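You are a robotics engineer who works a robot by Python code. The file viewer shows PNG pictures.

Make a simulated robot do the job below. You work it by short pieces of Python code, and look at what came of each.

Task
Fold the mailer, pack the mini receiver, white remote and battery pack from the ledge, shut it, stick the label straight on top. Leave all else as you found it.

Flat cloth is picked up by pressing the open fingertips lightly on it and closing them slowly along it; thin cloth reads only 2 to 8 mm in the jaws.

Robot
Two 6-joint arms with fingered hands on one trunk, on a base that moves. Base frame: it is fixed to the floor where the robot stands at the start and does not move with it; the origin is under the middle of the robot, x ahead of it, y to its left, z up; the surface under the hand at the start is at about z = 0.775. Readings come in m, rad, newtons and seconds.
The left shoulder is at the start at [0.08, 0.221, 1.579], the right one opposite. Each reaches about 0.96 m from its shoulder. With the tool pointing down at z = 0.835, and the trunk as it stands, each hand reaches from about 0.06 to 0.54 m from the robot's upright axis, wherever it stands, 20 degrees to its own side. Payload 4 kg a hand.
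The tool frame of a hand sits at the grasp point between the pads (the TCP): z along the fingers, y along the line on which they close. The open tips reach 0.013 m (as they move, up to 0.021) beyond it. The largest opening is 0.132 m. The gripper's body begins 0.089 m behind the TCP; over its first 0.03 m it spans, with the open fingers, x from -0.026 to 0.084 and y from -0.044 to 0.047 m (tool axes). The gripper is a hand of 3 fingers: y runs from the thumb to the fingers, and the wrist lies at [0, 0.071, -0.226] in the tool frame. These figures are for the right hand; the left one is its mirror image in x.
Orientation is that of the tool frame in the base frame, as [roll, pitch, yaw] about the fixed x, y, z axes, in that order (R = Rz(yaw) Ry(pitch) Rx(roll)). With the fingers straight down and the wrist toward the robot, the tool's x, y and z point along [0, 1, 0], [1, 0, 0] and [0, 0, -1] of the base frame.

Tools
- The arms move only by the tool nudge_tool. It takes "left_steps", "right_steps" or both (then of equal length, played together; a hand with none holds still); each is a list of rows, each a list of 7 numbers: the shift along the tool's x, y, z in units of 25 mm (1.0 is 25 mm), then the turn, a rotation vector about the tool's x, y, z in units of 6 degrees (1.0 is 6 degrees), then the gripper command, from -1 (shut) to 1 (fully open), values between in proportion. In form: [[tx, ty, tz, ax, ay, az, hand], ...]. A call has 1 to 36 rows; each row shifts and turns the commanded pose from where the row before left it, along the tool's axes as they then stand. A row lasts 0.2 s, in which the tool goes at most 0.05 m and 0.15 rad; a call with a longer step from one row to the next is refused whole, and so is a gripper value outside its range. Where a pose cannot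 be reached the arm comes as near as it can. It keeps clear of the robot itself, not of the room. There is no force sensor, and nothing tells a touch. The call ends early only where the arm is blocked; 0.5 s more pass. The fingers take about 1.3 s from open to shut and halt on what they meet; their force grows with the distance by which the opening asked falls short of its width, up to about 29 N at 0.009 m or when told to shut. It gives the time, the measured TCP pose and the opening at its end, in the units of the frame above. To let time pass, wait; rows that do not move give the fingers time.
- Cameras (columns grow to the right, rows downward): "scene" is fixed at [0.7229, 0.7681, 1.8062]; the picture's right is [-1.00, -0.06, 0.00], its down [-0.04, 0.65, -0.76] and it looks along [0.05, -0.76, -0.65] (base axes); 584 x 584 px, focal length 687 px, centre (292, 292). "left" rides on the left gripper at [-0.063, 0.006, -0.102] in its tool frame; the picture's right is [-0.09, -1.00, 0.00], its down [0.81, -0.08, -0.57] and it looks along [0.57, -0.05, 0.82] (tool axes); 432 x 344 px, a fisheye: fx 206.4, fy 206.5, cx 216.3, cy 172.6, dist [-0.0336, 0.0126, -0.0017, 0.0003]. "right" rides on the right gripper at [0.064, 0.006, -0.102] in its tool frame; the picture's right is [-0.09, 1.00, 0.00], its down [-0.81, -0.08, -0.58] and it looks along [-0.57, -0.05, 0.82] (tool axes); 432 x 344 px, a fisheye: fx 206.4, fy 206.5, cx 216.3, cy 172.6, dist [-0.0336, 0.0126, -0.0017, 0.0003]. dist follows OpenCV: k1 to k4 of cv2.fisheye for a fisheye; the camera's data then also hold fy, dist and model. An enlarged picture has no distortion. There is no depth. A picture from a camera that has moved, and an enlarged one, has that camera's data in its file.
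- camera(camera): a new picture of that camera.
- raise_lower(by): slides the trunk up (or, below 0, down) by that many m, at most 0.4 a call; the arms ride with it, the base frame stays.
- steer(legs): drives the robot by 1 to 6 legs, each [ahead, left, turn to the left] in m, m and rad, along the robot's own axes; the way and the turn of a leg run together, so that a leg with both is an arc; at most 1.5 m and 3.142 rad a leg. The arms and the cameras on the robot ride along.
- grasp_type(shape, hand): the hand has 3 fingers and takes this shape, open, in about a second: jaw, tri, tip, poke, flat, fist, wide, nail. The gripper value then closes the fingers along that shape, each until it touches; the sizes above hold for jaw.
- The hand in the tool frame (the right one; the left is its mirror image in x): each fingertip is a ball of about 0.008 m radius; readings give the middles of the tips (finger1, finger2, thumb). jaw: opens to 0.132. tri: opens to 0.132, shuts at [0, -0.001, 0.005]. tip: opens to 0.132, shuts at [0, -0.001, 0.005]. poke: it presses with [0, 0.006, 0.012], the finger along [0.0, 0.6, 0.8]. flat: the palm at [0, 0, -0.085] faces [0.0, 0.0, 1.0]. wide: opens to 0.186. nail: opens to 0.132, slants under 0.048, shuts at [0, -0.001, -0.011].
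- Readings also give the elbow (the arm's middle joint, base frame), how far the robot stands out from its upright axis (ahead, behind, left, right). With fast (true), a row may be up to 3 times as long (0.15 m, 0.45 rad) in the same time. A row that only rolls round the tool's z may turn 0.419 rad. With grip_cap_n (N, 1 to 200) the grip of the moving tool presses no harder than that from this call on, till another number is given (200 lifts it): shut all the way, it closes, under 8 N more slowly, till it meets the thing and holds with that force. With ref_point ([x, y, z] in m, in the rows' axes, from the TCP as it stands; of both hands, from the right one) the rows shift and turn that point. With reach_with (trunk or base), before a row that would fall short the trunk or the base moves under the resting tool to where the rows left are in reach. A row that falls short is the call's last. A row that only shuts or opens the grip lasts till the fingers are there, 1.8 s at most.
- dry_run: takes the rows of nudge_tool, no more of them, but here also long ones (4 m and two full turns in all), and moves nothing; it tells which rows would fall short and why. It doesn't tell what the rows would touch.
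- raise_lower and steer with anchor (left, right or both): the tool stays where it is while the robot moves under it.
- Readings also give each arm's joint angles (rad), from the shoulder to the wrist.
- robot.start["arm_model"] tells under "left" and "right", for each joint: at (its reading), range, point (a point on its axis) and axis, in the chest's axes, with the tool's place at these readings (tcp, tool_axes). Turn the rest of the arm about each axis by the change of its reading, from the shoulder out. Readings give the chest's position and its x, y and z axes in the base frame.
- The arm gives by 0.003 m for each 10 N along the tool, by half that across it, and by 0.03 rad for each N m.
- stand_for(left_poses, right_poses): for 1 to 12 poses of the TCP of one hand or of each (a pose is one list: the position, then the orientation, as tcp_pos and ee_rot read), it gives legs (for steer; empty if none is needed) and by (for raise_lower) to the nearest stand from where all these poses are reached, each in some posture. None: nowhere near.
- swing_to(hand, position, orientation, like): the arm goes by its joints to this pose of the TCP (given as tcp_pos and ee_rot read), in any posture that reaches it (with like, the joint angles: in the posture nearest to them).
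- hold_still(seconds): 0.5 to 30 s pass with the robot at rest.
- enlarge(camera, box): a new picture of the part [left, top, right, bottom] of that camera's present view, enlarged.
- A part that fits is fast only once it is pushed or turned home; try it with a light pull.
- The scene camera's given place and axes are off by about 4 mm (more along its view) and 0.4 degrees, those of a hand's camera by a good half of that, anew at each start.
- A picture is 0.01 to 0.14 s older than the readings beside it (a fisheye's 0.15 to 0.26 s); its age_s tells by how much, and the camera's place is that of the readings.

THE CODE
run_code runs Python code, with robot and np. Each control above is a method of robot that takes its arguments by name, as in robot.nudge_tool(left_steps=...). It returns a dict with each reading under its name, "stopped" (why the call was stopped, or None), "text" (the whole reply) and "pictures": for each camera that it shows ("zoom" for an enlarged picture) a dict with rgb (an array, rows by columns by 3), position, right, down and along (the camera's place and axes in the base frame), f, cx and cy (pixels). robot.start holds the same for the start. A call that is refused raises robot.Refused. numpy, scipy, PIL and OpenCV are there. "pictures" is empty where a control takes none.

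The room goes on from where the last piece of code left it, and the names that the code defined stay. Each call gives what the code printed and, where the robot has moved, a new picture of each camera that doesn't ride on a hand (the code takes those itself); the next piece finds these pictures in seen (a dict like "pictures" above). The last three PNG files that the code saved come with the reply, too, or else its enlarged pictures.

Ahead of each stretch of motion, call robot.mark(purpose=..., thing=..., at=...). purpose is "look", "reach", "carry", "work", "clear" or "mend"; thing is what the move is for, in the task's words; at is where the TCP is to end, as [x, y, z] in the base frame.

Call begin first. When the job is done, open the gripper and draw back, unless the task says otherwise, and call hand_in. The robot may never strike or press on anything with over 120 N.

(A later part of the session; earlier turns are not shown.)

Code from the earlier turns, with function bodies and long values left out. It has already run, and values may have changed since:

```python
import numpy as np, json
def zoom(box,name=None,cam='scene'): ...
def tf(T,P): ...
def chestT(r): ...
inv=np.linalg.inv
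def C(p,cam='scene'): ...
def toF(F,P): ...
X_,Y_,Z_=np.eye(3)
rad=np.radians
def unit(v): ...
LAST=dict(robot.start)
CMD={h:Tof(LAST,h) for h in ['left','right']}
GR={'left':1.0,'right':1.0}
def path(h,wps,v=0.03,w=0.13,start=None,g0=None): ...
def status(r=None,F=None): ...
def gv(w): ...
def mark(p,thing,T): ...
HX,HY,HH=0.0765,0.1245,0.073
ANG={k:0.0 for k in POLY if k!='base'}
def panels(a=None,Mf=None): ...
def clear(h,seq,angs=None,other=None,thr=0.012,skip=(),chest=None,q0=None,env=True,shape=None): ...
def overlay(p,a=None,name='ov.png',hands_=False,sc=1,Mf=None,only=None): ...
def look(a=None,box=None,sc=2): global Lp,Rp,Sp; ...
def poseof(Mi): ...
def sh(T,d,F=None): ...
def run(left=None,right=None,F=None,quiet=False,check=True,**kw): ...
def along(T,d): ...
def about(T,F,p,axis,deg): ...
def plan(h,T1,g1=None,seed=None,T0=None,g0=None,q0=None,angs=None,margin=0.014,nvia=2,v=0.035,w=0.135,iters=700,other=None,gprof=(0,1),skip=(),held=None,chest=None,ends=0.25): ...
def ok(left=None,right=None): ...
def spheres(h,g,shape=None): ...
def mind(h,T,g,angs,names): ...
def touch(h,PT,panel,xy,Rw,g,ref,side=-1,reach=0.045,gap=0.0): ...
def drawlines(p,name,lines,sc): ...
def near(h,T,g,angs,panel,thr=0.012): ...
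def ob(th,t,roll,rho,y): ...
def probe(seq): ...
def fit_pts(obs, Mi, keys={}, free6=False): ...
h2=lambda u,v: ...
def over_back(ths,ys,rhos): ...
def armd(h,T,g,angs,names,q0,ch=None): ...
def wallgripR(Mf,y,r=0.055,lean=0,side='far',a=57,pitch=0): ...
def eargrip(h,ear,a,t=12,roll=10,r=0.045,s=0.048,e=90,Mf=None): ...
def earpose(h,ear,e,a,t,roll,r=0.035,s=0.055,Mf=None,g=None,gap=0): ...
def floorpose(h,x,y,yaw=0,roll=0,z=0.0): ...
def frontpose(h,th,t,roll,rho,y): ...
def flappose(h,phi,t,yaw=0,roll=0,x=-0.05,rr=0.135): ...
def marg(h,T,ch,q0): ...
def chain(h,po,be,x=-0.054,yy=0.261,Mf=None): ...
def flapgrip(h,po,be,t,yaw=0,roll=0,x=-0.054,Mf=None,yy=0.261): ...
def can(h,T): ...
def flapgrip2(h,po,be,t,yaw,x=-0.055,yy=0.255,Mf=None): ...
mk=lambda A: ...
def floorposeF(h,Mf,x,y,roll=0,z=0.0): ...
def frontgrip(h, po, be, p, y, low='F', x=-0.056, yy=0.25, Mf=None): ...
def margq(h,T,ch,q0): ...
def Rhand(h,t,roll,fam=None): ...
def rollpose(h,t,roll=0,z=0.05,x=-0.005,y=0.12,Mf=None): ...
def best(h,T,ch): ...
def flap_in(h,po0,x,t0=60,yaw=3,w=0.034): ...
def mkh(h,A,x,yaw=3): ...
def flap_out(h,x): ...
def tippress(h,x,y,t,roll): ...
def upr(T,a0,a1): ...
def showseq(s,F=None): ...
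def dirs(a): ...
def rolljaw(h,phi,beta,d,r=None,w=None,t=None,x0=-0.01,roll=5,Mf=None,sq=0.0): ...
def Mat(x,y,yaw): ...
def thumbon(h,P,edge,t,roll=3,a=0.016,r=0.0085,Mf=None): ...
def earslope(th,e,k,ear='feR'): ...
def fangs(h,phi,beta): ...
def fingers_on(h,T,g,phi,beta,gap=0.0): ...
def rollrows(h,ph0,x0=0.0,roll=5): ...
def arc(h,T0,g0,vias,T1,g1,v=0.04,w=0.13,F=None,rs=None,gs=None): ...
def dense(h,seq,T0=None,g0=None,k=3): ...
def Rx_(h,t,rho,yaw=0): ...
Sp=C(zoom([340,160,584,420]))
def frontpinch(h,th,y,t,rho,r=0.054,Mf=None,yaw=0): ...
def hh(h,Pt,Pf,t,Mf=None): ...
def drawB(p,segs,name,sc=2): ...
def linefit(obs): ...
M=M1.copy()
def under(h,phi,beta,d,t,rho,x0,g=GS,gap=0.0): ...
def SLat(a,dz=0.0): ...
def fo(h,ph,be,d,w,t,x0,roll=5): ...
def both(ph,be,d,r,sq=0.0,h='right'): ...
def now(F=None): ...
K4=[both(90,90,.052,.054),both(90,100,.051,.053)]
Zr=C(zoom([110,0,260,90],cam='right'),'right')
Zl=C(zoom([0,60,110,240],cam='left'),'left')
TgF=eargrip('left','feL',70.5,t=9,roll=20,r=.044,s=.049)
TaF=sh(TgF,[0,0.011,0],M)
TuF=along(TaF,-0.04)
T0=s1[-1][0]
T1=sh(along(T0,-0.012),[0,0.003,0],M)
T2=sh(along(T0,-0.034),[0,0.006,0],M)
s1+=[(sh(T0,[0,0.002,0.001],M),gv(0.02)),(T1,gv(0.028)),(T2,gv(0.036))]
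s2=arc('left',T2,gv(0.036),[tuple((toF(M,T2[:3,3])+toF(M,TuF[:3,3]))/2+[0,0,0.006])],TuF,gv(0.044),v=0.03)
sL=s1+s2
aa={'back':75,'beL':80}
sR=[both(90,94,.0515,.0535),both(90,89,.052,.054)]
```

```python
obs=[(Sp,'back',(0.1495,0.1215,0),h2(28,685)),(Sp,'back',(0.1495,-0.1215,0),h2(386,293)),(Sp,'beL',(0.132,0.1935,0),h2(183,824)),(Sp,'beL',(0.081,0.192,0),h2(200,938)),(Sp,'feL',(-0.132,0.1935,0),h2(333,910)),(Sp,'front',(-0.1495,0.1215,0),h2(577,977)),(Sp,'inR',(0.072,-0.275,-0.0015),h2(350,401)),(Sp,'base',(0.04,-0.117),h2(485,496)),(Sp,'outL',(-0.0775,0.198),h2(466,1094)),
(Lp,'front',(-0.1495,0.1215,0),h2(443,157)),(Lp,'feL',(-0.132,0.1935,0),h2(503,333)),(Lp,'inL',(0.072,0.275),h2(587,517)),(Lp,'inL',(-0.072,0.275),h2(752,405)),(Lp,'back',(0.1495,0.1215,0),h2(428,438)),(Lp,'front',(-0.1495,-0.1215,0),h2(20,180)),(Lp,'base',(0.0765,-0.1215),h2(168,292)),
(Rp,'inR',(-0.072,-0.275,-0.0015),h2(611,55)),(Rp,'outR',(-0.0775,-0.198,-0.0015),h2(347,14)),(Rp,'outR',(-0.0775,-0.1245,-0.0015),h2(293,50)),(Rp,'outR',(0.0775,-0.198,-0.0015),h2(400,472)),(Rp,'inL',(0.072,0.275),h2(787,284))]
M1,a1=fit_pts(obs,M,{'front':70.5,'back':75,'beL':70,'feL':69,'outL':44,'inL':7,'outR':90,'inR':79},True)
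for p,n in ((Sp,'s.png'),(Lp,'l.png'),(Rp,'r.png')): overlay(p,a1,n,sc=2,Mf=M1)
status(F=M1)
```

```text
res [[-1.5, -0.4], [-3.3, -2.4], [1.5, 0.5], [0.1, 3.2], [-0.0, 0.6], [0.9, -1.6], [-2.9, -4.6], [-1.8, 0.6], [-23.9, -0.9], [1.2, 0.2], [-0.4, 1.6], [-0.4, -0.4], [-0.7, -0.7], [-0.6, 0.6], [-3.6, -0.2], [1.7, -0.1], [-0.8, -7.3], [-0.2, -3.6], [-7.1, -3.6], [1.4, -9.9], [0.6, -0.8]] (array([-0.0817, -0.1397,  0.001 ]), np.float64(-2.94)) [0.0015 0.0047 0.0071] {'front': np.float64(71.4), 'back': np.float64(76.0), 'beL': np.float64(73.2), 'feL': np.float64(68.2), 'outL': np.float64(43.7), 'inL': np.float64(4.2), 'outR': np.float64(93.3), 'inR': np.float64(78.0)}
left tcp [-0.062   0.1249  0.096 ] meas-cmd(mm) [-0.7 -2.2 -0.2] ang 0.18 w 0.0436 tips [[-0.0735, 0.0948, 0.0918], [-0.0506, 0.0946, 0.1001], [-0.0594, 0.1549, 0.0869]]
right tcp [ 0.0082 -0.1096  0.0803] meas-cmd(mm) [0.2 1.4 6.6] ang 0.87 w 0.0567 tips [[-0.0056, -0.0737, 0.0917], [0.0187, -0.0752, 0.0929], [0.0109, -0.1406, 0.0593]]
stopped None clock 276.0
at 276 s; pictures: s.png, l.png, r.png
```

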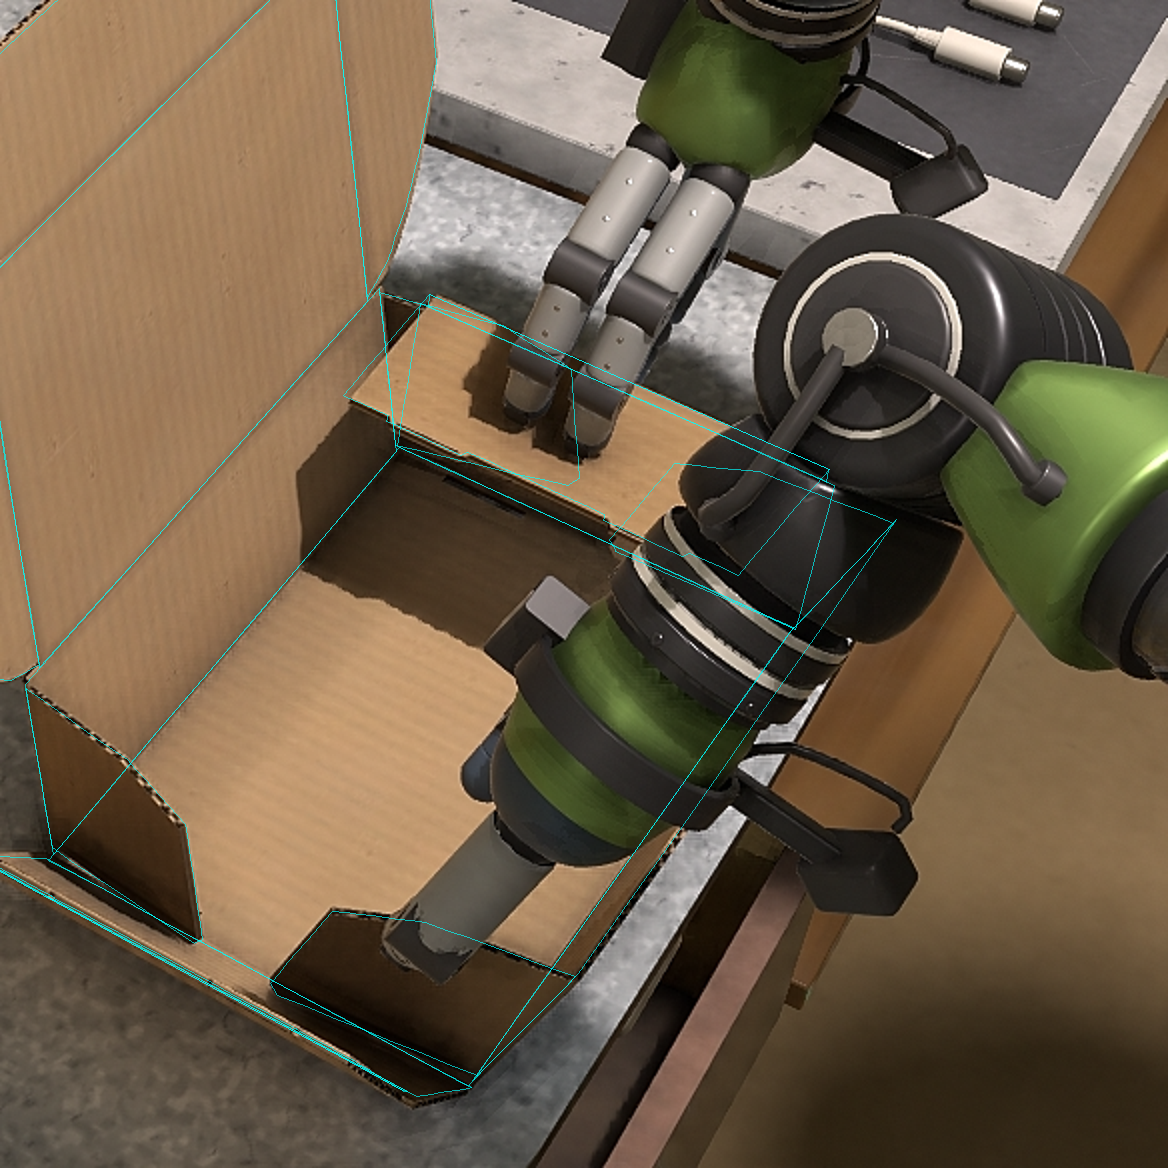

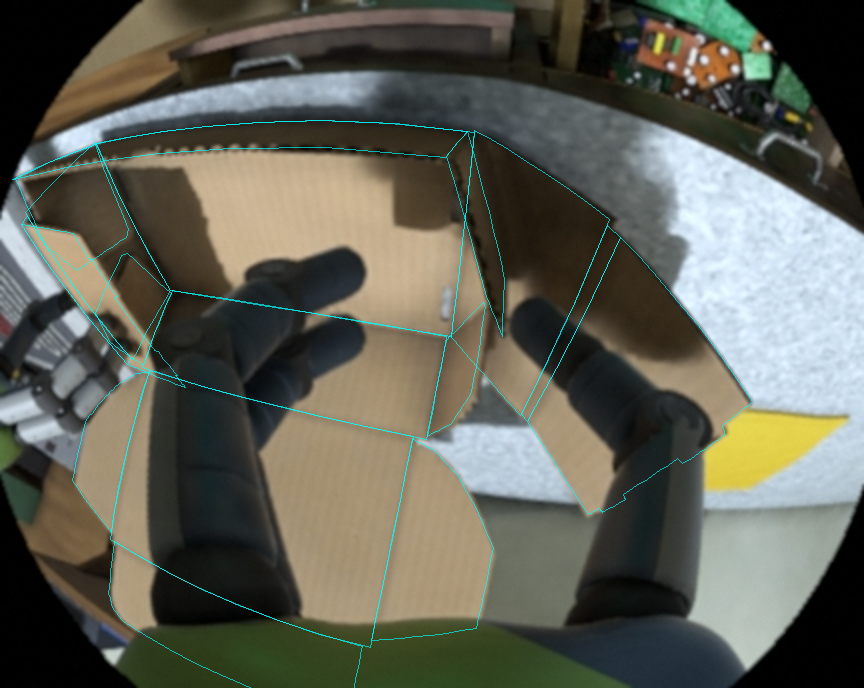

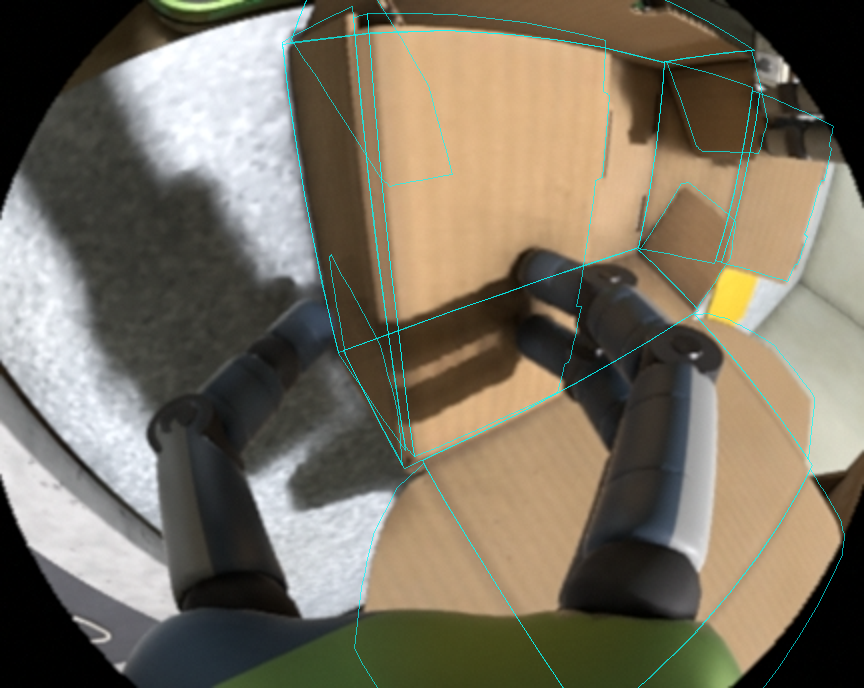

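```python
p_,y_=poseof(M1);M=Mat(p_[0],p_[1],y_);ANG.update({k:float(v) for k,v in a1.items()})
f0=ANG['front'];TgF=sh(eargrip('left','feL',f0,t=9,roll=20,r=.044,s=.049),[0,0.002,0.001],M)
TaF=sh(TgF,[0,0.009,0],M)
sD=path('left',[(along(TaF,-0.024),gv(0.044)),(TaF,gv(0.042),0.013)],v=0.03)+[(sh(TgF,[0,0.005,0],M),gv(0.03)),(sh(TgF,[0,0.001,0],M),gv(0.014)),(TgF,-1)]
for T,g in sD: print({k:round(v*1000) for k,v in mind('left',T,g,None,['feL','outL','inL','front','beL']).items()})
def SFat(a,dz=0.0): return (sh(about(TgF,M,[-HX,0,0],Y_,a-f0),[0,0,dz]),-1)
sU=[SFat(f0+5,-0.001),SFat(f0+11,-0.002),SFat(f0+16,-0.003),SFat(89,-0.004)]
showseq(sU);clear('left',sU,angs={'front':89,'feL':90},other=both(90,180,.045,.03),skip=('feL',),thr=0.025)
if ok(left=sD+sU):
    mark('work','mailer: front wall upright by its ear',sU[-1][0])
    run(left=sD+sU,F=M,grip_cap_n=18)
    ANG.update(front=89,feL=90,feR=92,outR=91,spR=30,inR=55);look(ANG,box=[400,260,584,460])
```

```text
{'feL': 17, 'outL': 14, 'inL': 11, 'front': 29, 'beL': 67, 'table': 65}
{'feL': 14, 'outL': 8, 'inL': 7, 'front': 27, 'beL': 60, 'table': 54}
{'feL': 12, 'outL': 2, 'inL': 1, 'front': 27, 'beL': 53, 'table': 43}
{'feL': 3, 'outL': 9, 'inL': 7, 'front': 27, 'beL': 50, 'table': 44}
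{'feL': -7, 'outL': 19, 'inL': 13, 'front': 27, 'beL': 49, 'table': 45}
{'feL': -7, 'outL': 24, 'inL': 18, 'front': 27, 'beL': 50, 'table': 44}
0 [-0.0401  0.1241  0.0581] z [ 0.26 -0.16 -0.95] y [-0.04 -0.99  0.15] w 0.000
1 [-0.0342  0.1241  0.053 ] z [ 0.15 -0.16 -0.98] y [-0.02 -0.99  0.15] w 0.000
2 [-0.0295  0.1241  0.0481] z [ 0.07 -0.16 -0.99] y [-0.01 -0.99  0.16] w 0.000
3 [-0.0281  0.1241  0.0457] z [ 0.04 -0.16 -0.99] y [-0.01 -0.99  0.16] w 0.000
left 4 rows; max err 0.0000 margins [1.44 0.99 0.98 2.26 0.45 1.81] maxstep 0.09 q_end [-0.37  0.    0.    1.41 -0.52 -1.56 -1.19]
  wrist-other wrist 3@3; t1-inL 9@3; t2-inL 10@3; f2-front 11@0; t2-spL 12@3; t1-spL 12@3; t2-outL 13@3; nail-outL 14@3; ttip-outL 15@3; fore-other wrist 15@3; ftip-front 15@0; t1-outL 16@3; f1-front 18@0; ttip-spL 21@3; nail-front 23@0; ttip-inL 25@3
['every row is in reach']
left tcp [-0.0264  0.1208  0.0488] meas-cmd(mm) [ 1.8 -3.4  3.1] ang 0.21 w 0.0109 tips [[-0.0382, 0.1118, 0.0467], [-0.0148, 0.1121, 0.0478], [-0.0264, 0.1265, 0.048]]
right tcp [ 0.0083 -0.1138  0.0788] meas-cmd(mm) [-0.3 -2.5  4.2] ang 0.31 w 0.0527 tips [[-0.0047, -0.0868, 0.0857], [0.0188, -0.0794, 0.0911], [0.0108, -0.145, 0.058]]
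stopped None clock 278.7
chest tilt [-0.0013  0.0002]
at 279 s; pictures: scene, s.png, l.png, r.png
```

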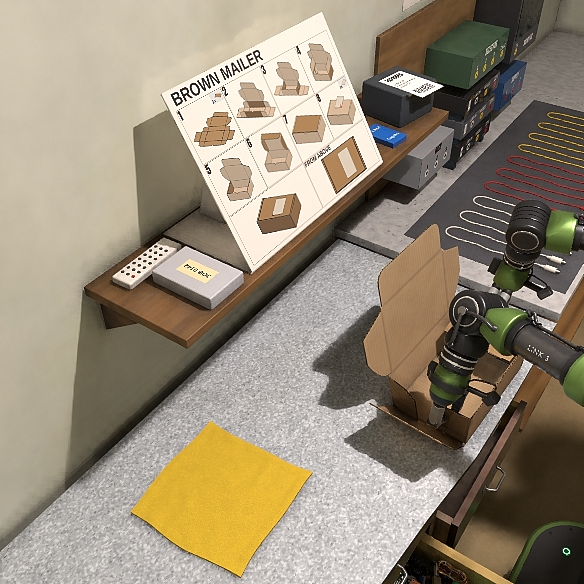

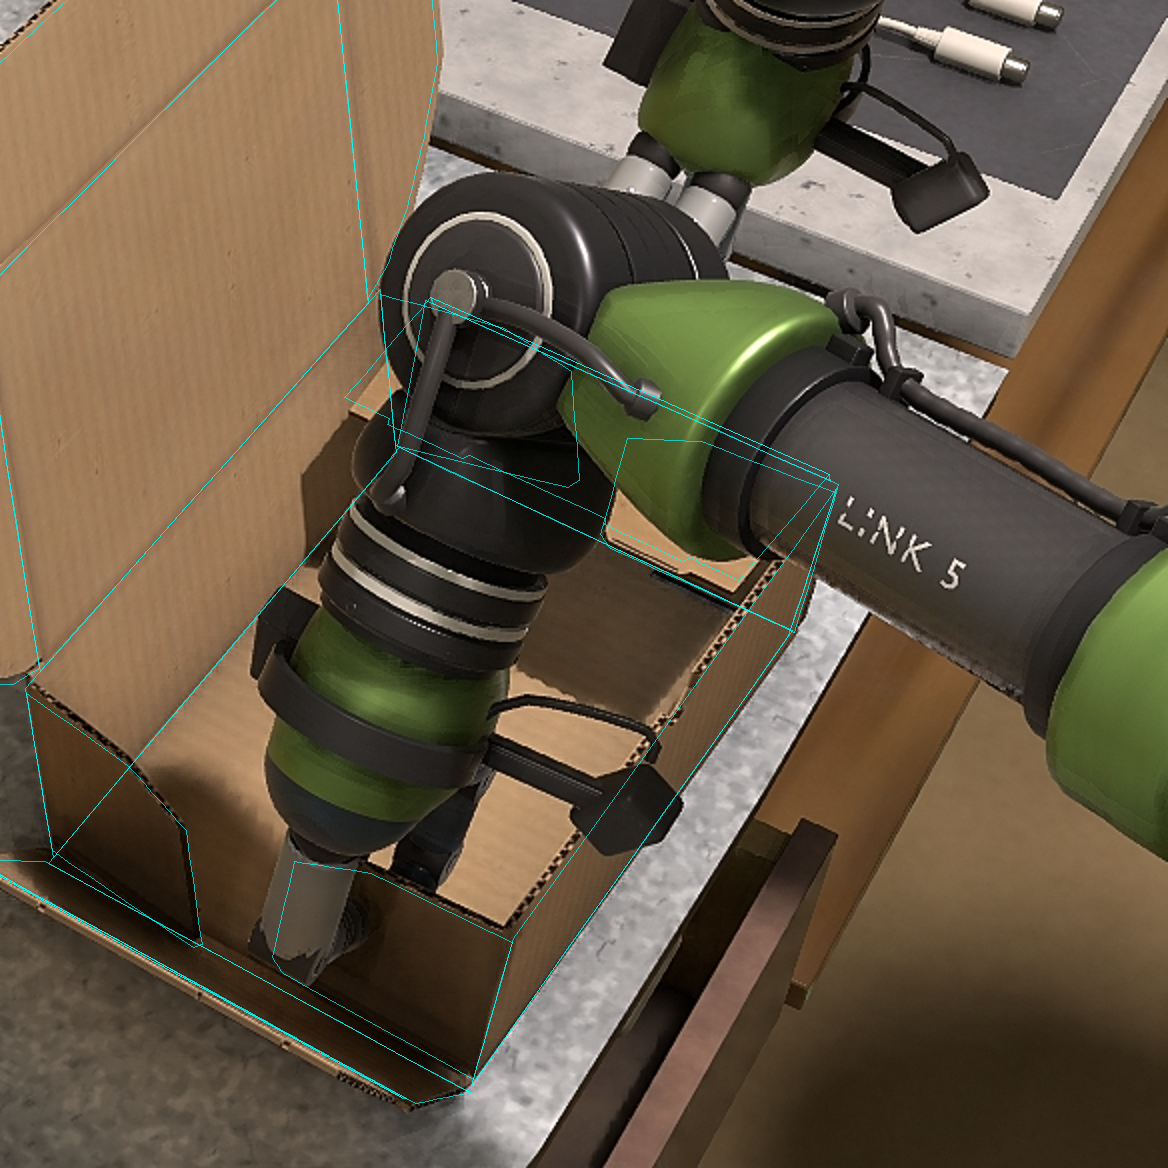

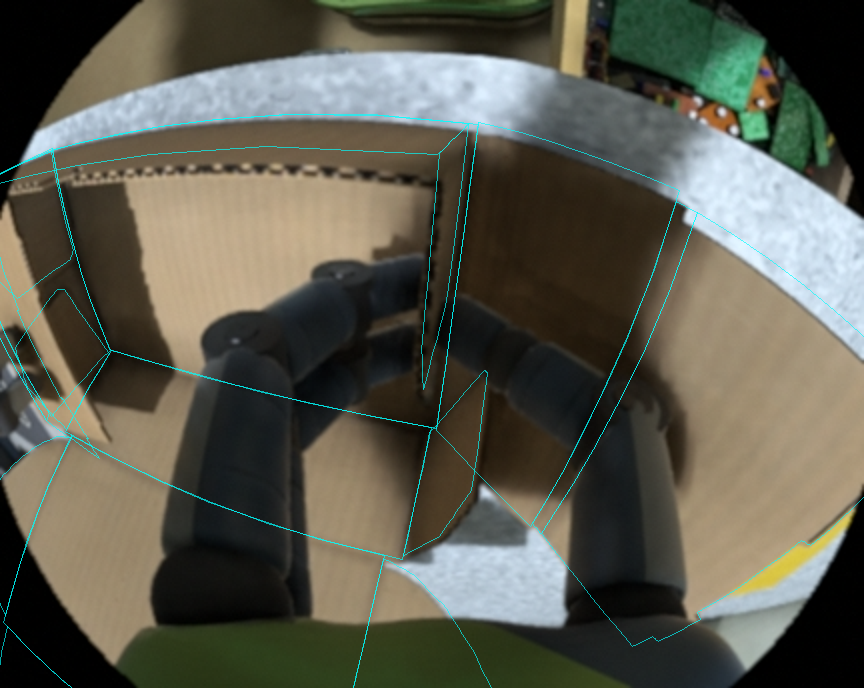

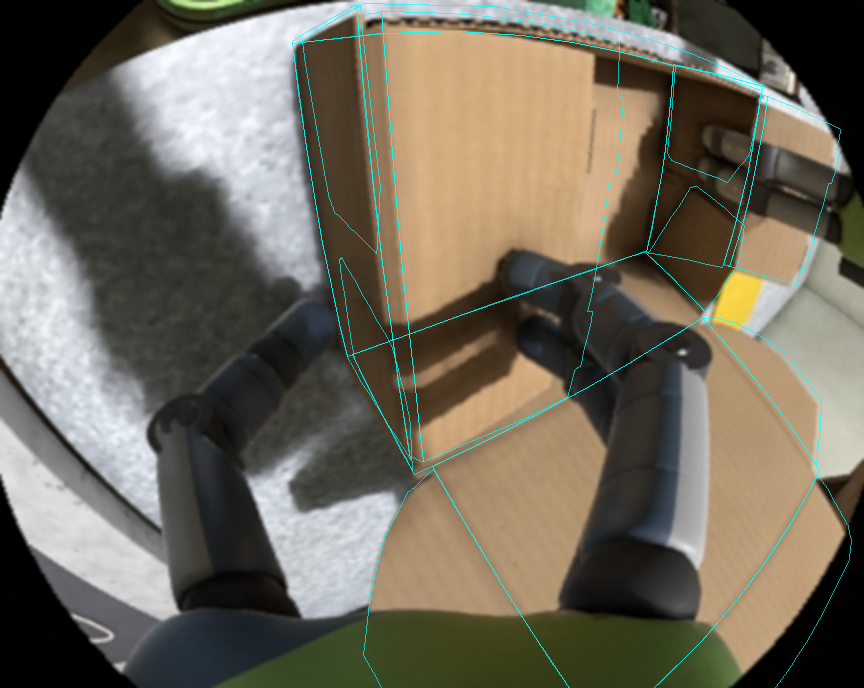

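```python
Zr=C(zoom([160,0,310,70],cam='right'),'right');overlay(Zr,ANG,'z1.png',sc=2)
Zs=C(zoom([490,330,545,385]));overlay(Zs,ANG,'z2.png',sc=2)
obs=[(Sp,'back',(0.1495,0.1215,0),h2(30,683)),(Sp,'beL',(0.132,0.1935,0),h2(183,824)),(Sp,'front',(-0.1495,0.1215,0),h2(508,925)),(Sp,'inR',(0.072,-0.275,-0.0015),h2(348,406)),(Sp,'inR',(-0.072,-0.275,-0.0015),h2(737,589)),(Sp,'base',(-0.0775,-0.1245,-0.001),h2(797,630)),
(Lp,'front',(-0.1495,0.1215,0),h2(434,182)),(Lp,'back',(0.1495,0.1215,0),h2(402,560)),(Lp,'base',(0.0765,-0.1215),h2(108,350)),(Lp,'outL',(-0.0775,0.198),h2(677,203)),
(Rp,'inR',(-0.072,-0.275,-0.0015),h2(594,58)),(Rp,'outR',(-0.0775,-0.198,-0.0015),h2(356,13)),(Rp,'outR',(-0.0775,-0.1245,-0.0015),h2(295,46)),(Rp,'outR',(0.0775,-0.198,-0.0015),h2(407,468))]
M1,a1=fit_pts(obs,M,{'front':90,'back':76,'outR':90,'inR':58})
```

```text
res [[-3.0, 0.0], [-0.1, 2.2], [-4.8, 2.1], [-3.6, 0.2], [-2.8, 0.4], [-2.9, 0.9], [-0.4, -0.4], [-1.1, 0.2], [1.2, 1.2], [-2.1, -0.3], [2.5, -6.3], [-6.3, -1.1], [-3.4, -0.3], [-2.6, -1.4]] (array([-0.0797, -0.1406, -0.0005]), np.float64(-3.29)) [-0. -0. -0.] {'front': np.float64(90.8), 'back': np.float64(77.1), 'outR': np.float64(90.1), 'inR': np.float64(62.7)}
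at 279 s; pictures: z1.png, z2.png
```

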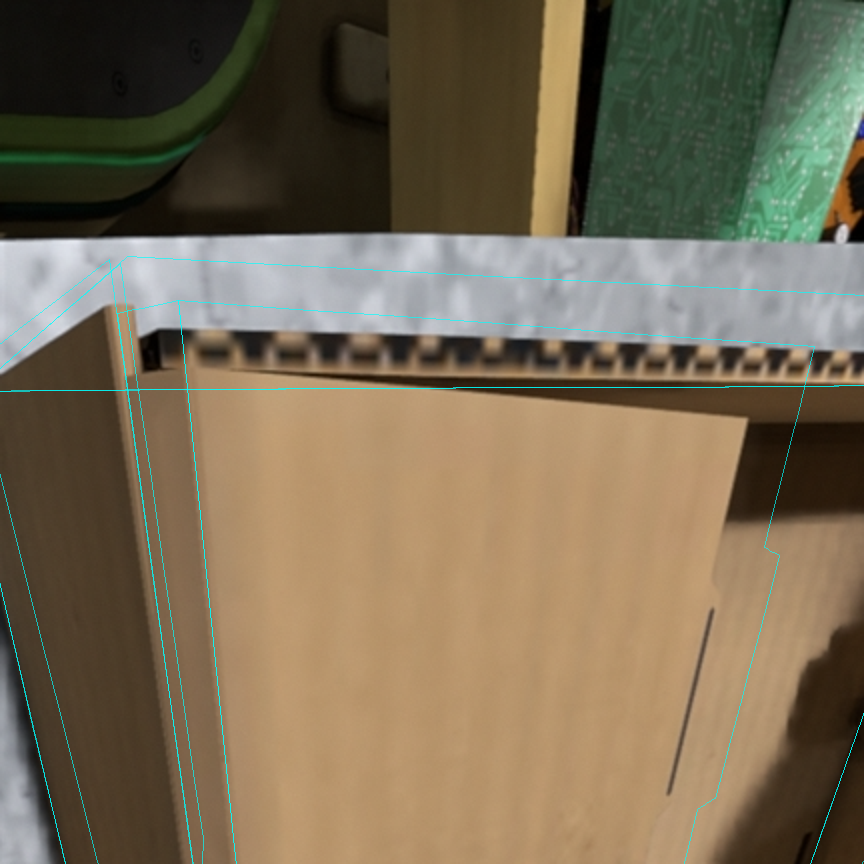

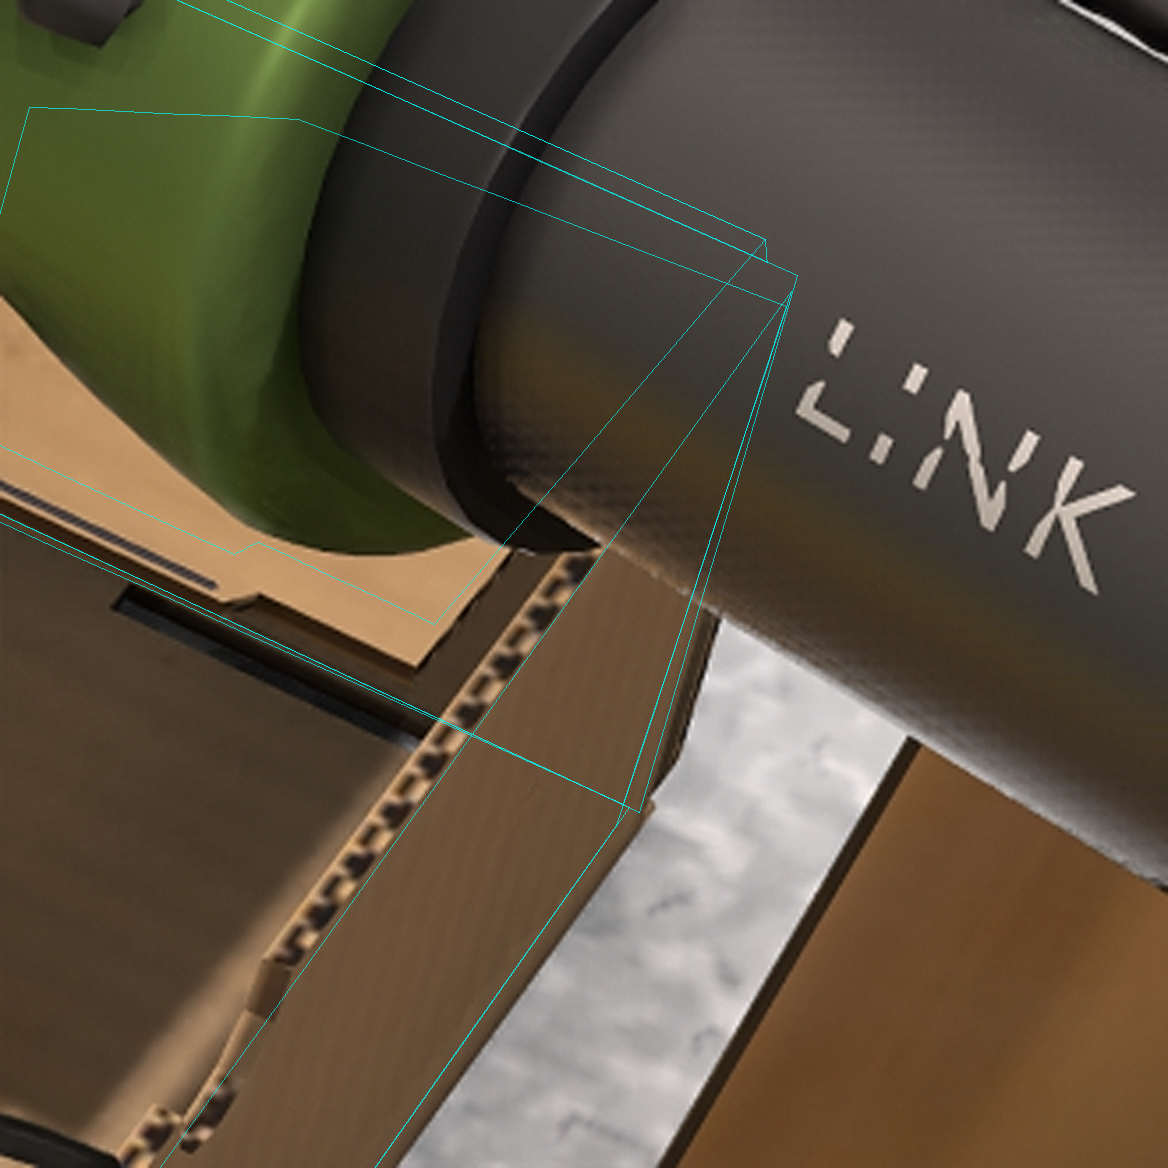

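```python
Mfe=M.copy();M=M1.copy();ANG.update({k:float(v) for k,v in a1.items()})
bias=[0,0.003,-0.001]
sLe=[(sh(about(TgF,Mfe,[-HX,0,0],Y_,86.5-f0),[0.0,0,-0.003]),-1)]
K5=[both(90,93,.047,.055),both(90,102,.049,.053),both(90,113,.05,.051),both(90,124,.049,.048)]
showseq([(CMD['right'],GR['right'])]+K5);showseq([(CMD['left'],-1)]+sLe)
if ok(left=sLe,right=K5):
    mark('work','mailer: roll the right inner wall',K5[-1][0])
    run(left=sLe,right=K5,F=M);print(np.round(LAST['right_fingertips'],4),(GR['right']+1)*0.066)
    ANG.update(fangs('right',90,124));ANG['front']=88.5;look(ANG,box=[400,260,584,460])
```

```text
0 [ 0.0072 -0.1105  0.0746] z [ 0.07  0.46 -0.88] y [-0.05  0.89  0.46] w 0.057
1 [ 0.0089 -0.1017  0.0739] z [ 0.08  0.44 -0.9 ] y [-0.04  0.9   0.44] w 0.051
2 [ 0.0086 -0.0998  0.0688] z [ 0.08  0.35 -0.94] y [-0.03  0.94  0.34] w 0.051
3 [ 0.0082 -0.0991  0.0627] z [ 0.08  0.23 -0.97] y [-0.02  0.97  0.23] w 0.049
4 [ 0.008  -0.1004  0.0566] z [ 0.09  0.15 -0.99] y [-0.01  0.99  0.15] w 0.044
0 [-0.031   0.1248  0.0457] z [ 0.04 -0.16 -0.99] y [-0.   -0.99  0.16] w 0.000
1 [-0.0332  0.1247  0.0488] z [ 0.09 -0.16 -0.98] y [-0.01 -0.99  0.16] w 0.000
['every row is in reach']
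left tcp [-0.0329  0.1214  0.0518] meas-cmd(mm) [ 0.3 -3.3  3. ] ang 0.27 w 0.0106 tips [[-0.0446, 0.1123, 0.0492], [-0.0213, 0.1129, 0.0513], [-0.0329, 0.1271, 0.051]]
right tcp [ 0.0093 -0.1     0.0735] meas-cmd(mm) [ 1.3  0.4 16.9] ang 1.74 w 0.0489 tips [[-0.0031, -0.0682, 0.0771], [0.0212, -0.0696, 0.077], [0.0096, -0.1309, 0.0649]]
stopped None clock 280.8
chest tilt [ 0.0009 -0.0003]
[[ 0.012   0.0322  0.0009]
 [-0.0122  0.0304  0.003 ]
 [ 0.0005 -0.0319  0.0031]] 0.04433676253855006
at 281 s; pictures: scene, s.png, l.png, r.png
```

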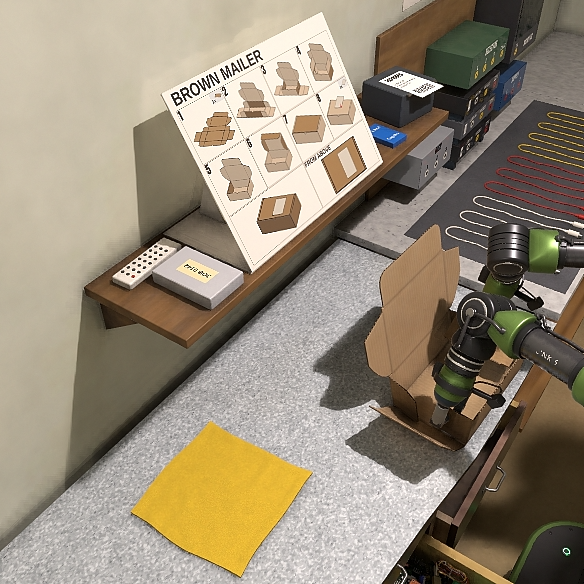

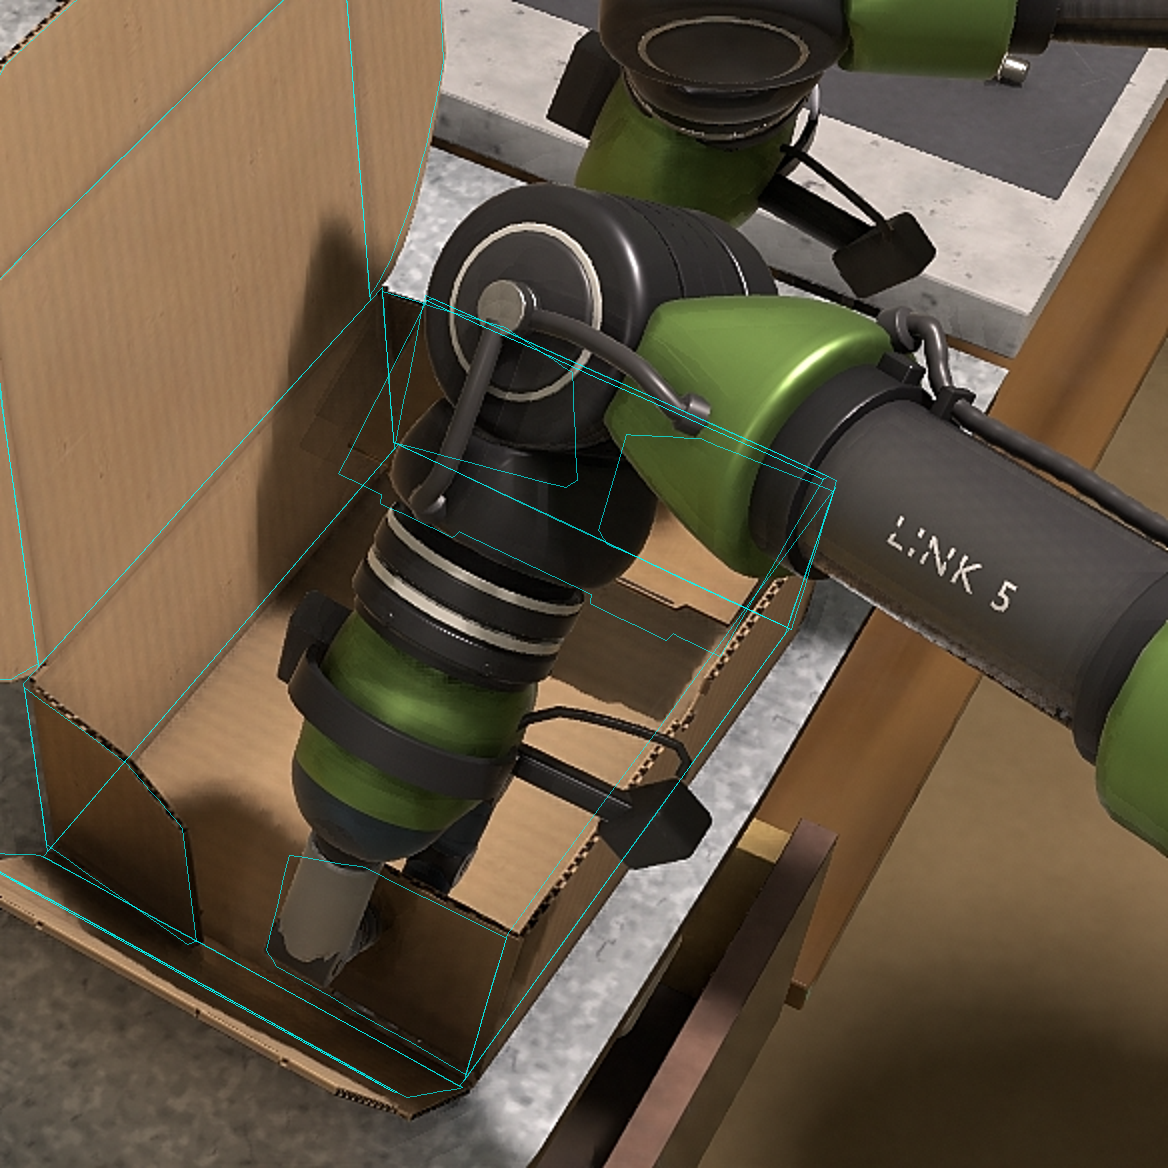

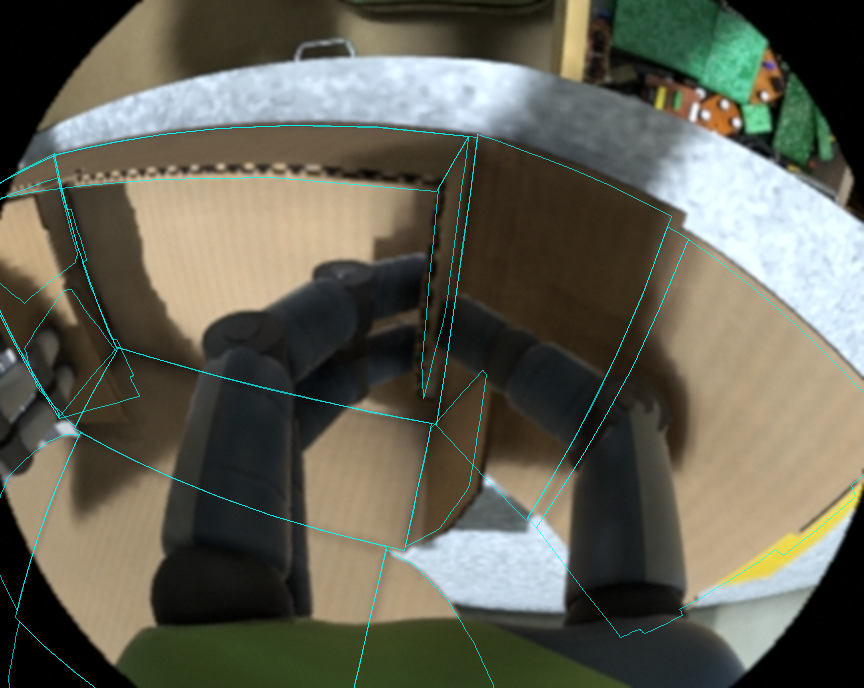

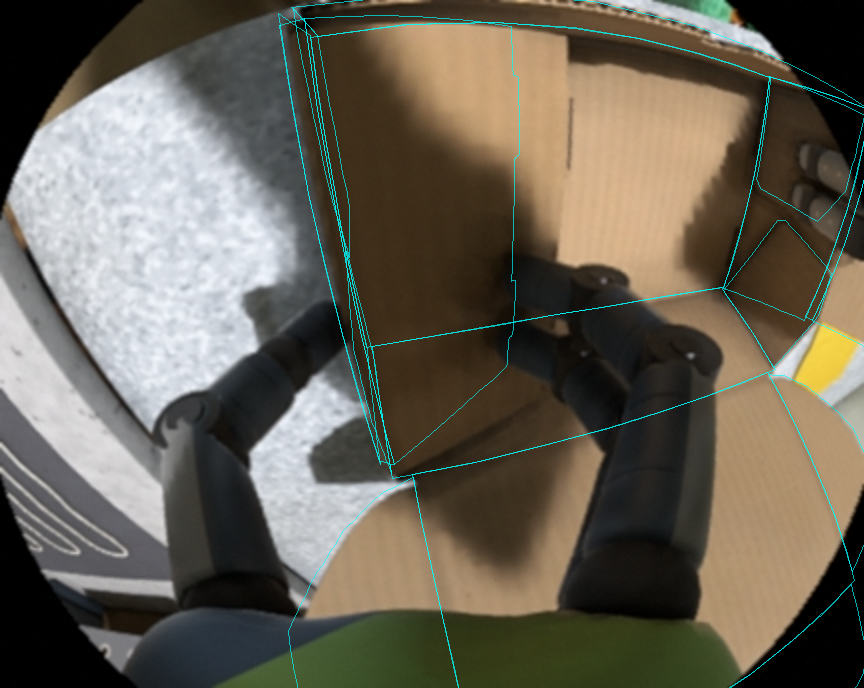

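```python
ANG.update(fangs('right',90,106));ANG.update(back=77,beL=73)
def earpt(th,e,s,ear='beL'):
    sx=1 if ear[0]=='b' else -1;sy=1 if ear[2]=='L' else -1;wall='back' if sx>0 else 'front'
    r=np.interp(s,[0,0.0475,0.072],[0.071,0.068,0.0555]);PT=inv(M)@panels({wall:th,ear:e})[ear]
    P=tf(PT,[sx*(HX+r),sy*(0.1215+s),0]);n=PT[:3,:3]@unit([sx*0.89,sy*0.45,0] if s>0.0475 else [sx,sy*0.06,0]);return P,n
def hhL(thb,e,s,thf,zt,t=15,gap=0.0,tg=0.0,dz=0.0):
    P,n=earpt(thb,e,s);Pf=P+(0.0075+gap)*n+[0,-0.002,dz]
    a=rad(thf);Pt=np.array([-HX-zt/np.tan(a)-(0.0085+tg)/np.sin(a),0.097,zt])
    T,g,x,w=hh('left',Pt,Pf,t);return T,g,x,w
ch=chestT(LAST)
for args in [(77,73,0.052,78,0.045,15,0.004,0.003),(77,73,0.052,80,0.044,15),(83,81,0.053,85,0.041,15),(89.5,89,0.054,90,0.038,15,0,0,-0.003)]:
    T,g,x,w=hhL(*args);aa={'back':args[0],'beL':args[1],'front':args[3],'feL':80}
    print(x.round(1),round(w,3),marg('left',T,ch,LAST['left_joint angles']),can('left',T),{k:round(v*1000) for k,v in mind('left',T,g,aa,['beL','feL','front','outL','inL','lid','dustL']).items()},near('left',T,g,aa,'beL',0.006),near('left',T,g,aa,'front',0.006))
```

```text
[17.6 11.3] 0.131 0.19(J6) ok {'beL': 3, 'feL': 12, 'front': 1, 'outL': 46, 'inL': 47, 'lid': 42, 'dustL': 42, 'table': 38} [('ftip', 3, [152, 178, 2], [-0.91, -0.37, -0.17])] [('t2', 1, [-150, 103, -10], [0.08, -0.05, 1.0]), ('ttip', 2, [-146, 102, -10], [0.08, 0.04, 1.0])]
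[17.  11.4] 0.127 0.19(J6) ok {'beL': 0, 'feL': 11, 'front': 0, 'outL': 44, 'inL': 45, 'lid': 39, 'dustL': 40, 'table': 36} [('ftip', 0, [149, 176, 2], [-0.91, -0.32, -0.25]), ('nail', 5, [150, 166, -2], [-0.93, -0.04, 0.37])] [('t2', 0, [-144, 102, -9], [-0.15, 0.06, 0.99]), ('ttip', 1, [-125, 98, -9], [-0.02, 0.1, 0.99])]
[18.6  9.5] 0.11 0.22(J6) ok {'beL': 0, 'feL': 15, 'front': 1, 'outL': 42, 'inL': 50, 'lid': 42, 'dustL': 43, 'table': 32} [('ftip', 0, [148, 178, 2], [-0.84, -0.48, -0.26]), ('nail', 1, [147, 167, 0], [-0.94, -0.33, -0.06])] [('t2', 5, [-139, 101, -15], [0.1, 0.07, 0.99]), ('ttip', 1, [-118, 97, -9], [0.1, 0.17, 0.98])]
[18.1  6.5] 0.094 0.22(J6) ok {'beL': -3, 'feL': 18, 'front': 1, 'outL': 38, 'inL': 55, 'lid': 45, 'dustL': 47, 'table': 28} [('ftip', -3, [145, 179, 2], [-0.79, -0.47, -0.38]), ('nail', 0, [140, 169, 0], [-0.5, 0.82, -0.28])] [('ttip', 1, [-115, 97, -9], [0.12, 0.17, 0.98])]
at 281 s; pictures: scene
```

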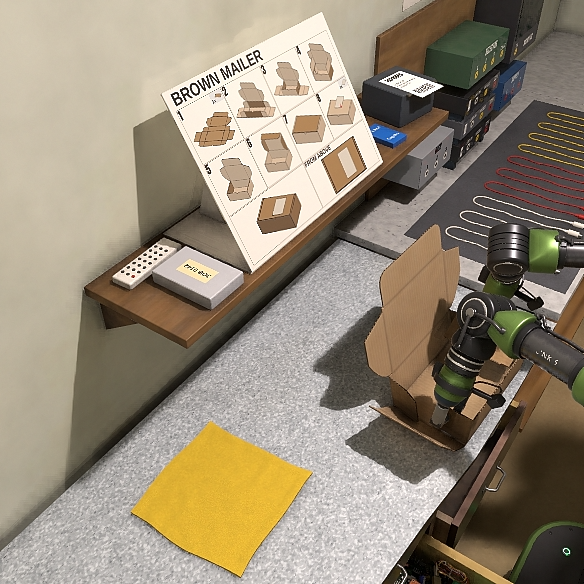

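```python
T1_,g1_,_,_=hhL(77,73,0.056,78,0.045,15,0.004,0.004)
Th=sh(T1_,[-0.012,0,0.046],M)
T0=(sh(about(TgF,Mfe,[-HX,0,0],Y_,80-f0),[0.0,0,-0.001]))
s1=[(CMD['left'],-1),(T0,-1),(sh(T0,[0,0.002,0],M),gv(0.02)),(sh(along(T0,-0.016),[0,0.004,0],M),gv(0.03)),(sh(along(T0,-0.038),[0,0.005,0],M),gv(0.04))]
aa={'front':76,'feL':74}
sR=[both(90,115,.05,.051),both(90,108,.05,.052)]
s2=plan('left',Th,1.0,T0=s1[-1][0],g0=gv(0.04),angs=aa,other=sR[-1],margin=0.012,iters=400,nvia=1,v=0.03,gprof=(0.1,1))
sL=s1+s2;showseq(sL);clear('left',dense('left',sL)[12:],angs=aa,other=sR[-1],thr=0.02)
ok(left=sL,right=sR)
```

```text
plan left len 0.081 viol 0.0000 lim 0.000 mind [19, 20, 20, 21, 22, 23, 26, 28, 29, 31, 32, 34, 35, 36, 34, 32, 29, 25, 21, 18, 15, 14, 13, 14, 15, 16]
0 [-0.0332  0.1247  0.0488] z [ 0.09 -0.16 -0.98] y [-0.01 -0.99  0.16] w 0.000
1 [-0.0394  0.1247  0.0557] z [ 0.2  -0.16 -0.97] y [-0.03 -0.99  0.15] w 0.000
2 [-0.0394  0.1267  0.0557] z [ 0.2  -0.16 -0.97] y [-0.03 -0.99  0.15] w 0.020
3 [-0.0425  0.1312  0.0712] z [ 0.2  -0.16 -0.97] y [-0.03 -0.99  0.15] w 0.030
4 [-0.0468  0.1356  0.0925] z [ 0.2  -0.16 -0.97] y [-0.03 -0.99  0.15] w 0.040
5 [-0.0537  0.136   0.1017] z [ 0.2  -0.21 -0.96] y [ 0.08 -0.97  0.23] w 0.041
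6 [-0.0592  0.1348  0.1109] z [ 0.21 -0.26 -0.94] y [ 0.18 -0.94  0.3 ] w 0.052
7 [-0.0623  0.132   0.1191] z [ 0.23 -0.3  -0.92] y [ 0.28 -0.89  0.36] w 0.062
8 [-0.0626  0.1283  0.1253] z [ 0.26 -0.33 -0.91] y [ 0.38 -0.83  0.42] w 0.071
9 [-0.0608  0.1245  0.1296] z [ 0.29 -0.35 -0.89] y [ 0.47 -0.75  0.46] w 0.079
10 [-0.0574  0.121   0.1318] z [ 0.32 -0.36 -0.87] y [ 0.56 -0.67  0.49] w 0.087
11 [-0.0534  0.1181  0.1326] z [ 0.35 -0.36 -0.86] y [ 0.65 -0.57  0.5 ] w 0.093
12 [-0.0494  0.1159  0.1321] z [ 0.38 -0.35 -0.86] y [ 0.72 -0.47  0.51] w 0.099
13 [-0.0458  0.1144  0.1308] z [ 0.39 -0.33 -0.86] y [ 0.79 -0.36  0.5 ] w 0.105
14 [-0.0431  0.1135  0.1288] z [ 0.4  -0.31 -0.86] y [ 0.84 -0.25  0.48] w 0.111
15 [-0.0413  0.113   0.1261] z [ 0.4  -0.28 -0.87] y [ 0.88 -0.14  0.45] w 0.116
16 [-0.0407  0.1128  0.1232] z [ 0.39 -0.25 -0.89] y [ 0.91 -0.02  0.41] w 0.121
17 [-0.0414  0.1126  0.1201] z [ 0.37 -0.22 -0.9 ] y [0.93 0.09 0.36] w 0.127
18 [-0.0435  0.1125  0.1171] z [ 0.34 -0.19 -0.92] y [0.93 0.2  0.3 ] w 0.132
left 45 rows; max err 0.0000 margins [1.49 0.95 0.7  2.29 0.07 1.83] maxstep 0.04 q_end [-0.15 -0.1   0.    1.72  0.34 -1.94  0.24]
  ttip-feL 13@0; nail-front 13@35; ttip-front 14@36; t1-inL 14@0; nail-feL 15@35; t2-inL 15@0; ftip-feL 16@0; nail-outL 17@0; nail-spL 18@0; ttip-inL 19@0; ttip-spL 20@0; ttip-outL 20@0
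['every row is in reach']
at 281 s; pictures: scene
```

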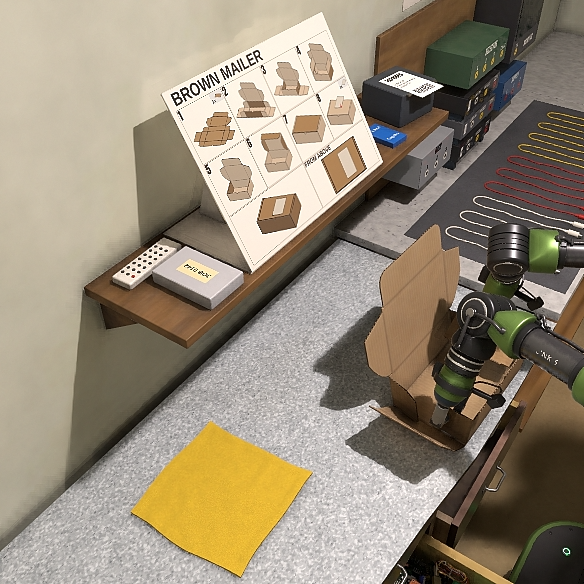

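```python
sL=[(CMD['left'],-1)]+sL
mark('reach','mailer: front wall and back ear',T1_)
run(left=sL,right=sR,F=M);print(np.round(LAST['right_fingertips'],4))
ANG.update(aa);look(ANG,box=[400,260,584,460])
```

```text
left tcp [-0.0412  0.1094  0.1181] meas-cmd(mm) [ 2.2 -3.   1. ] ang 0.38 w 0.1316 tips [[0.0304, 0.1115, 0.139], [0.028, 0.1347, 0.1317], [-0.1107, 0.0937, 0.0916]]
right tcp [ 0.0089 -0.1     0.069 ] meas-cmd(mm) [ 0.5 -0.9  3.5] ang 0.39 w 0.0515 tips [[-0.0035, -0.0658, 0.0732], [0.0202, -0.0669, 0.0753], [0.0093, -0.1318, 0.0549]]
stopped None clock 285.5
chest tilt [-0.0013 -0.0002]
[[ 0.0118  0.0343  0.0047]
 [-0.0119  0.0332  0.0043]
 [ 0.0009 -0.0345  0.0045]]
at 285 s; pictures: scene, s.png, l.png, r.png
```

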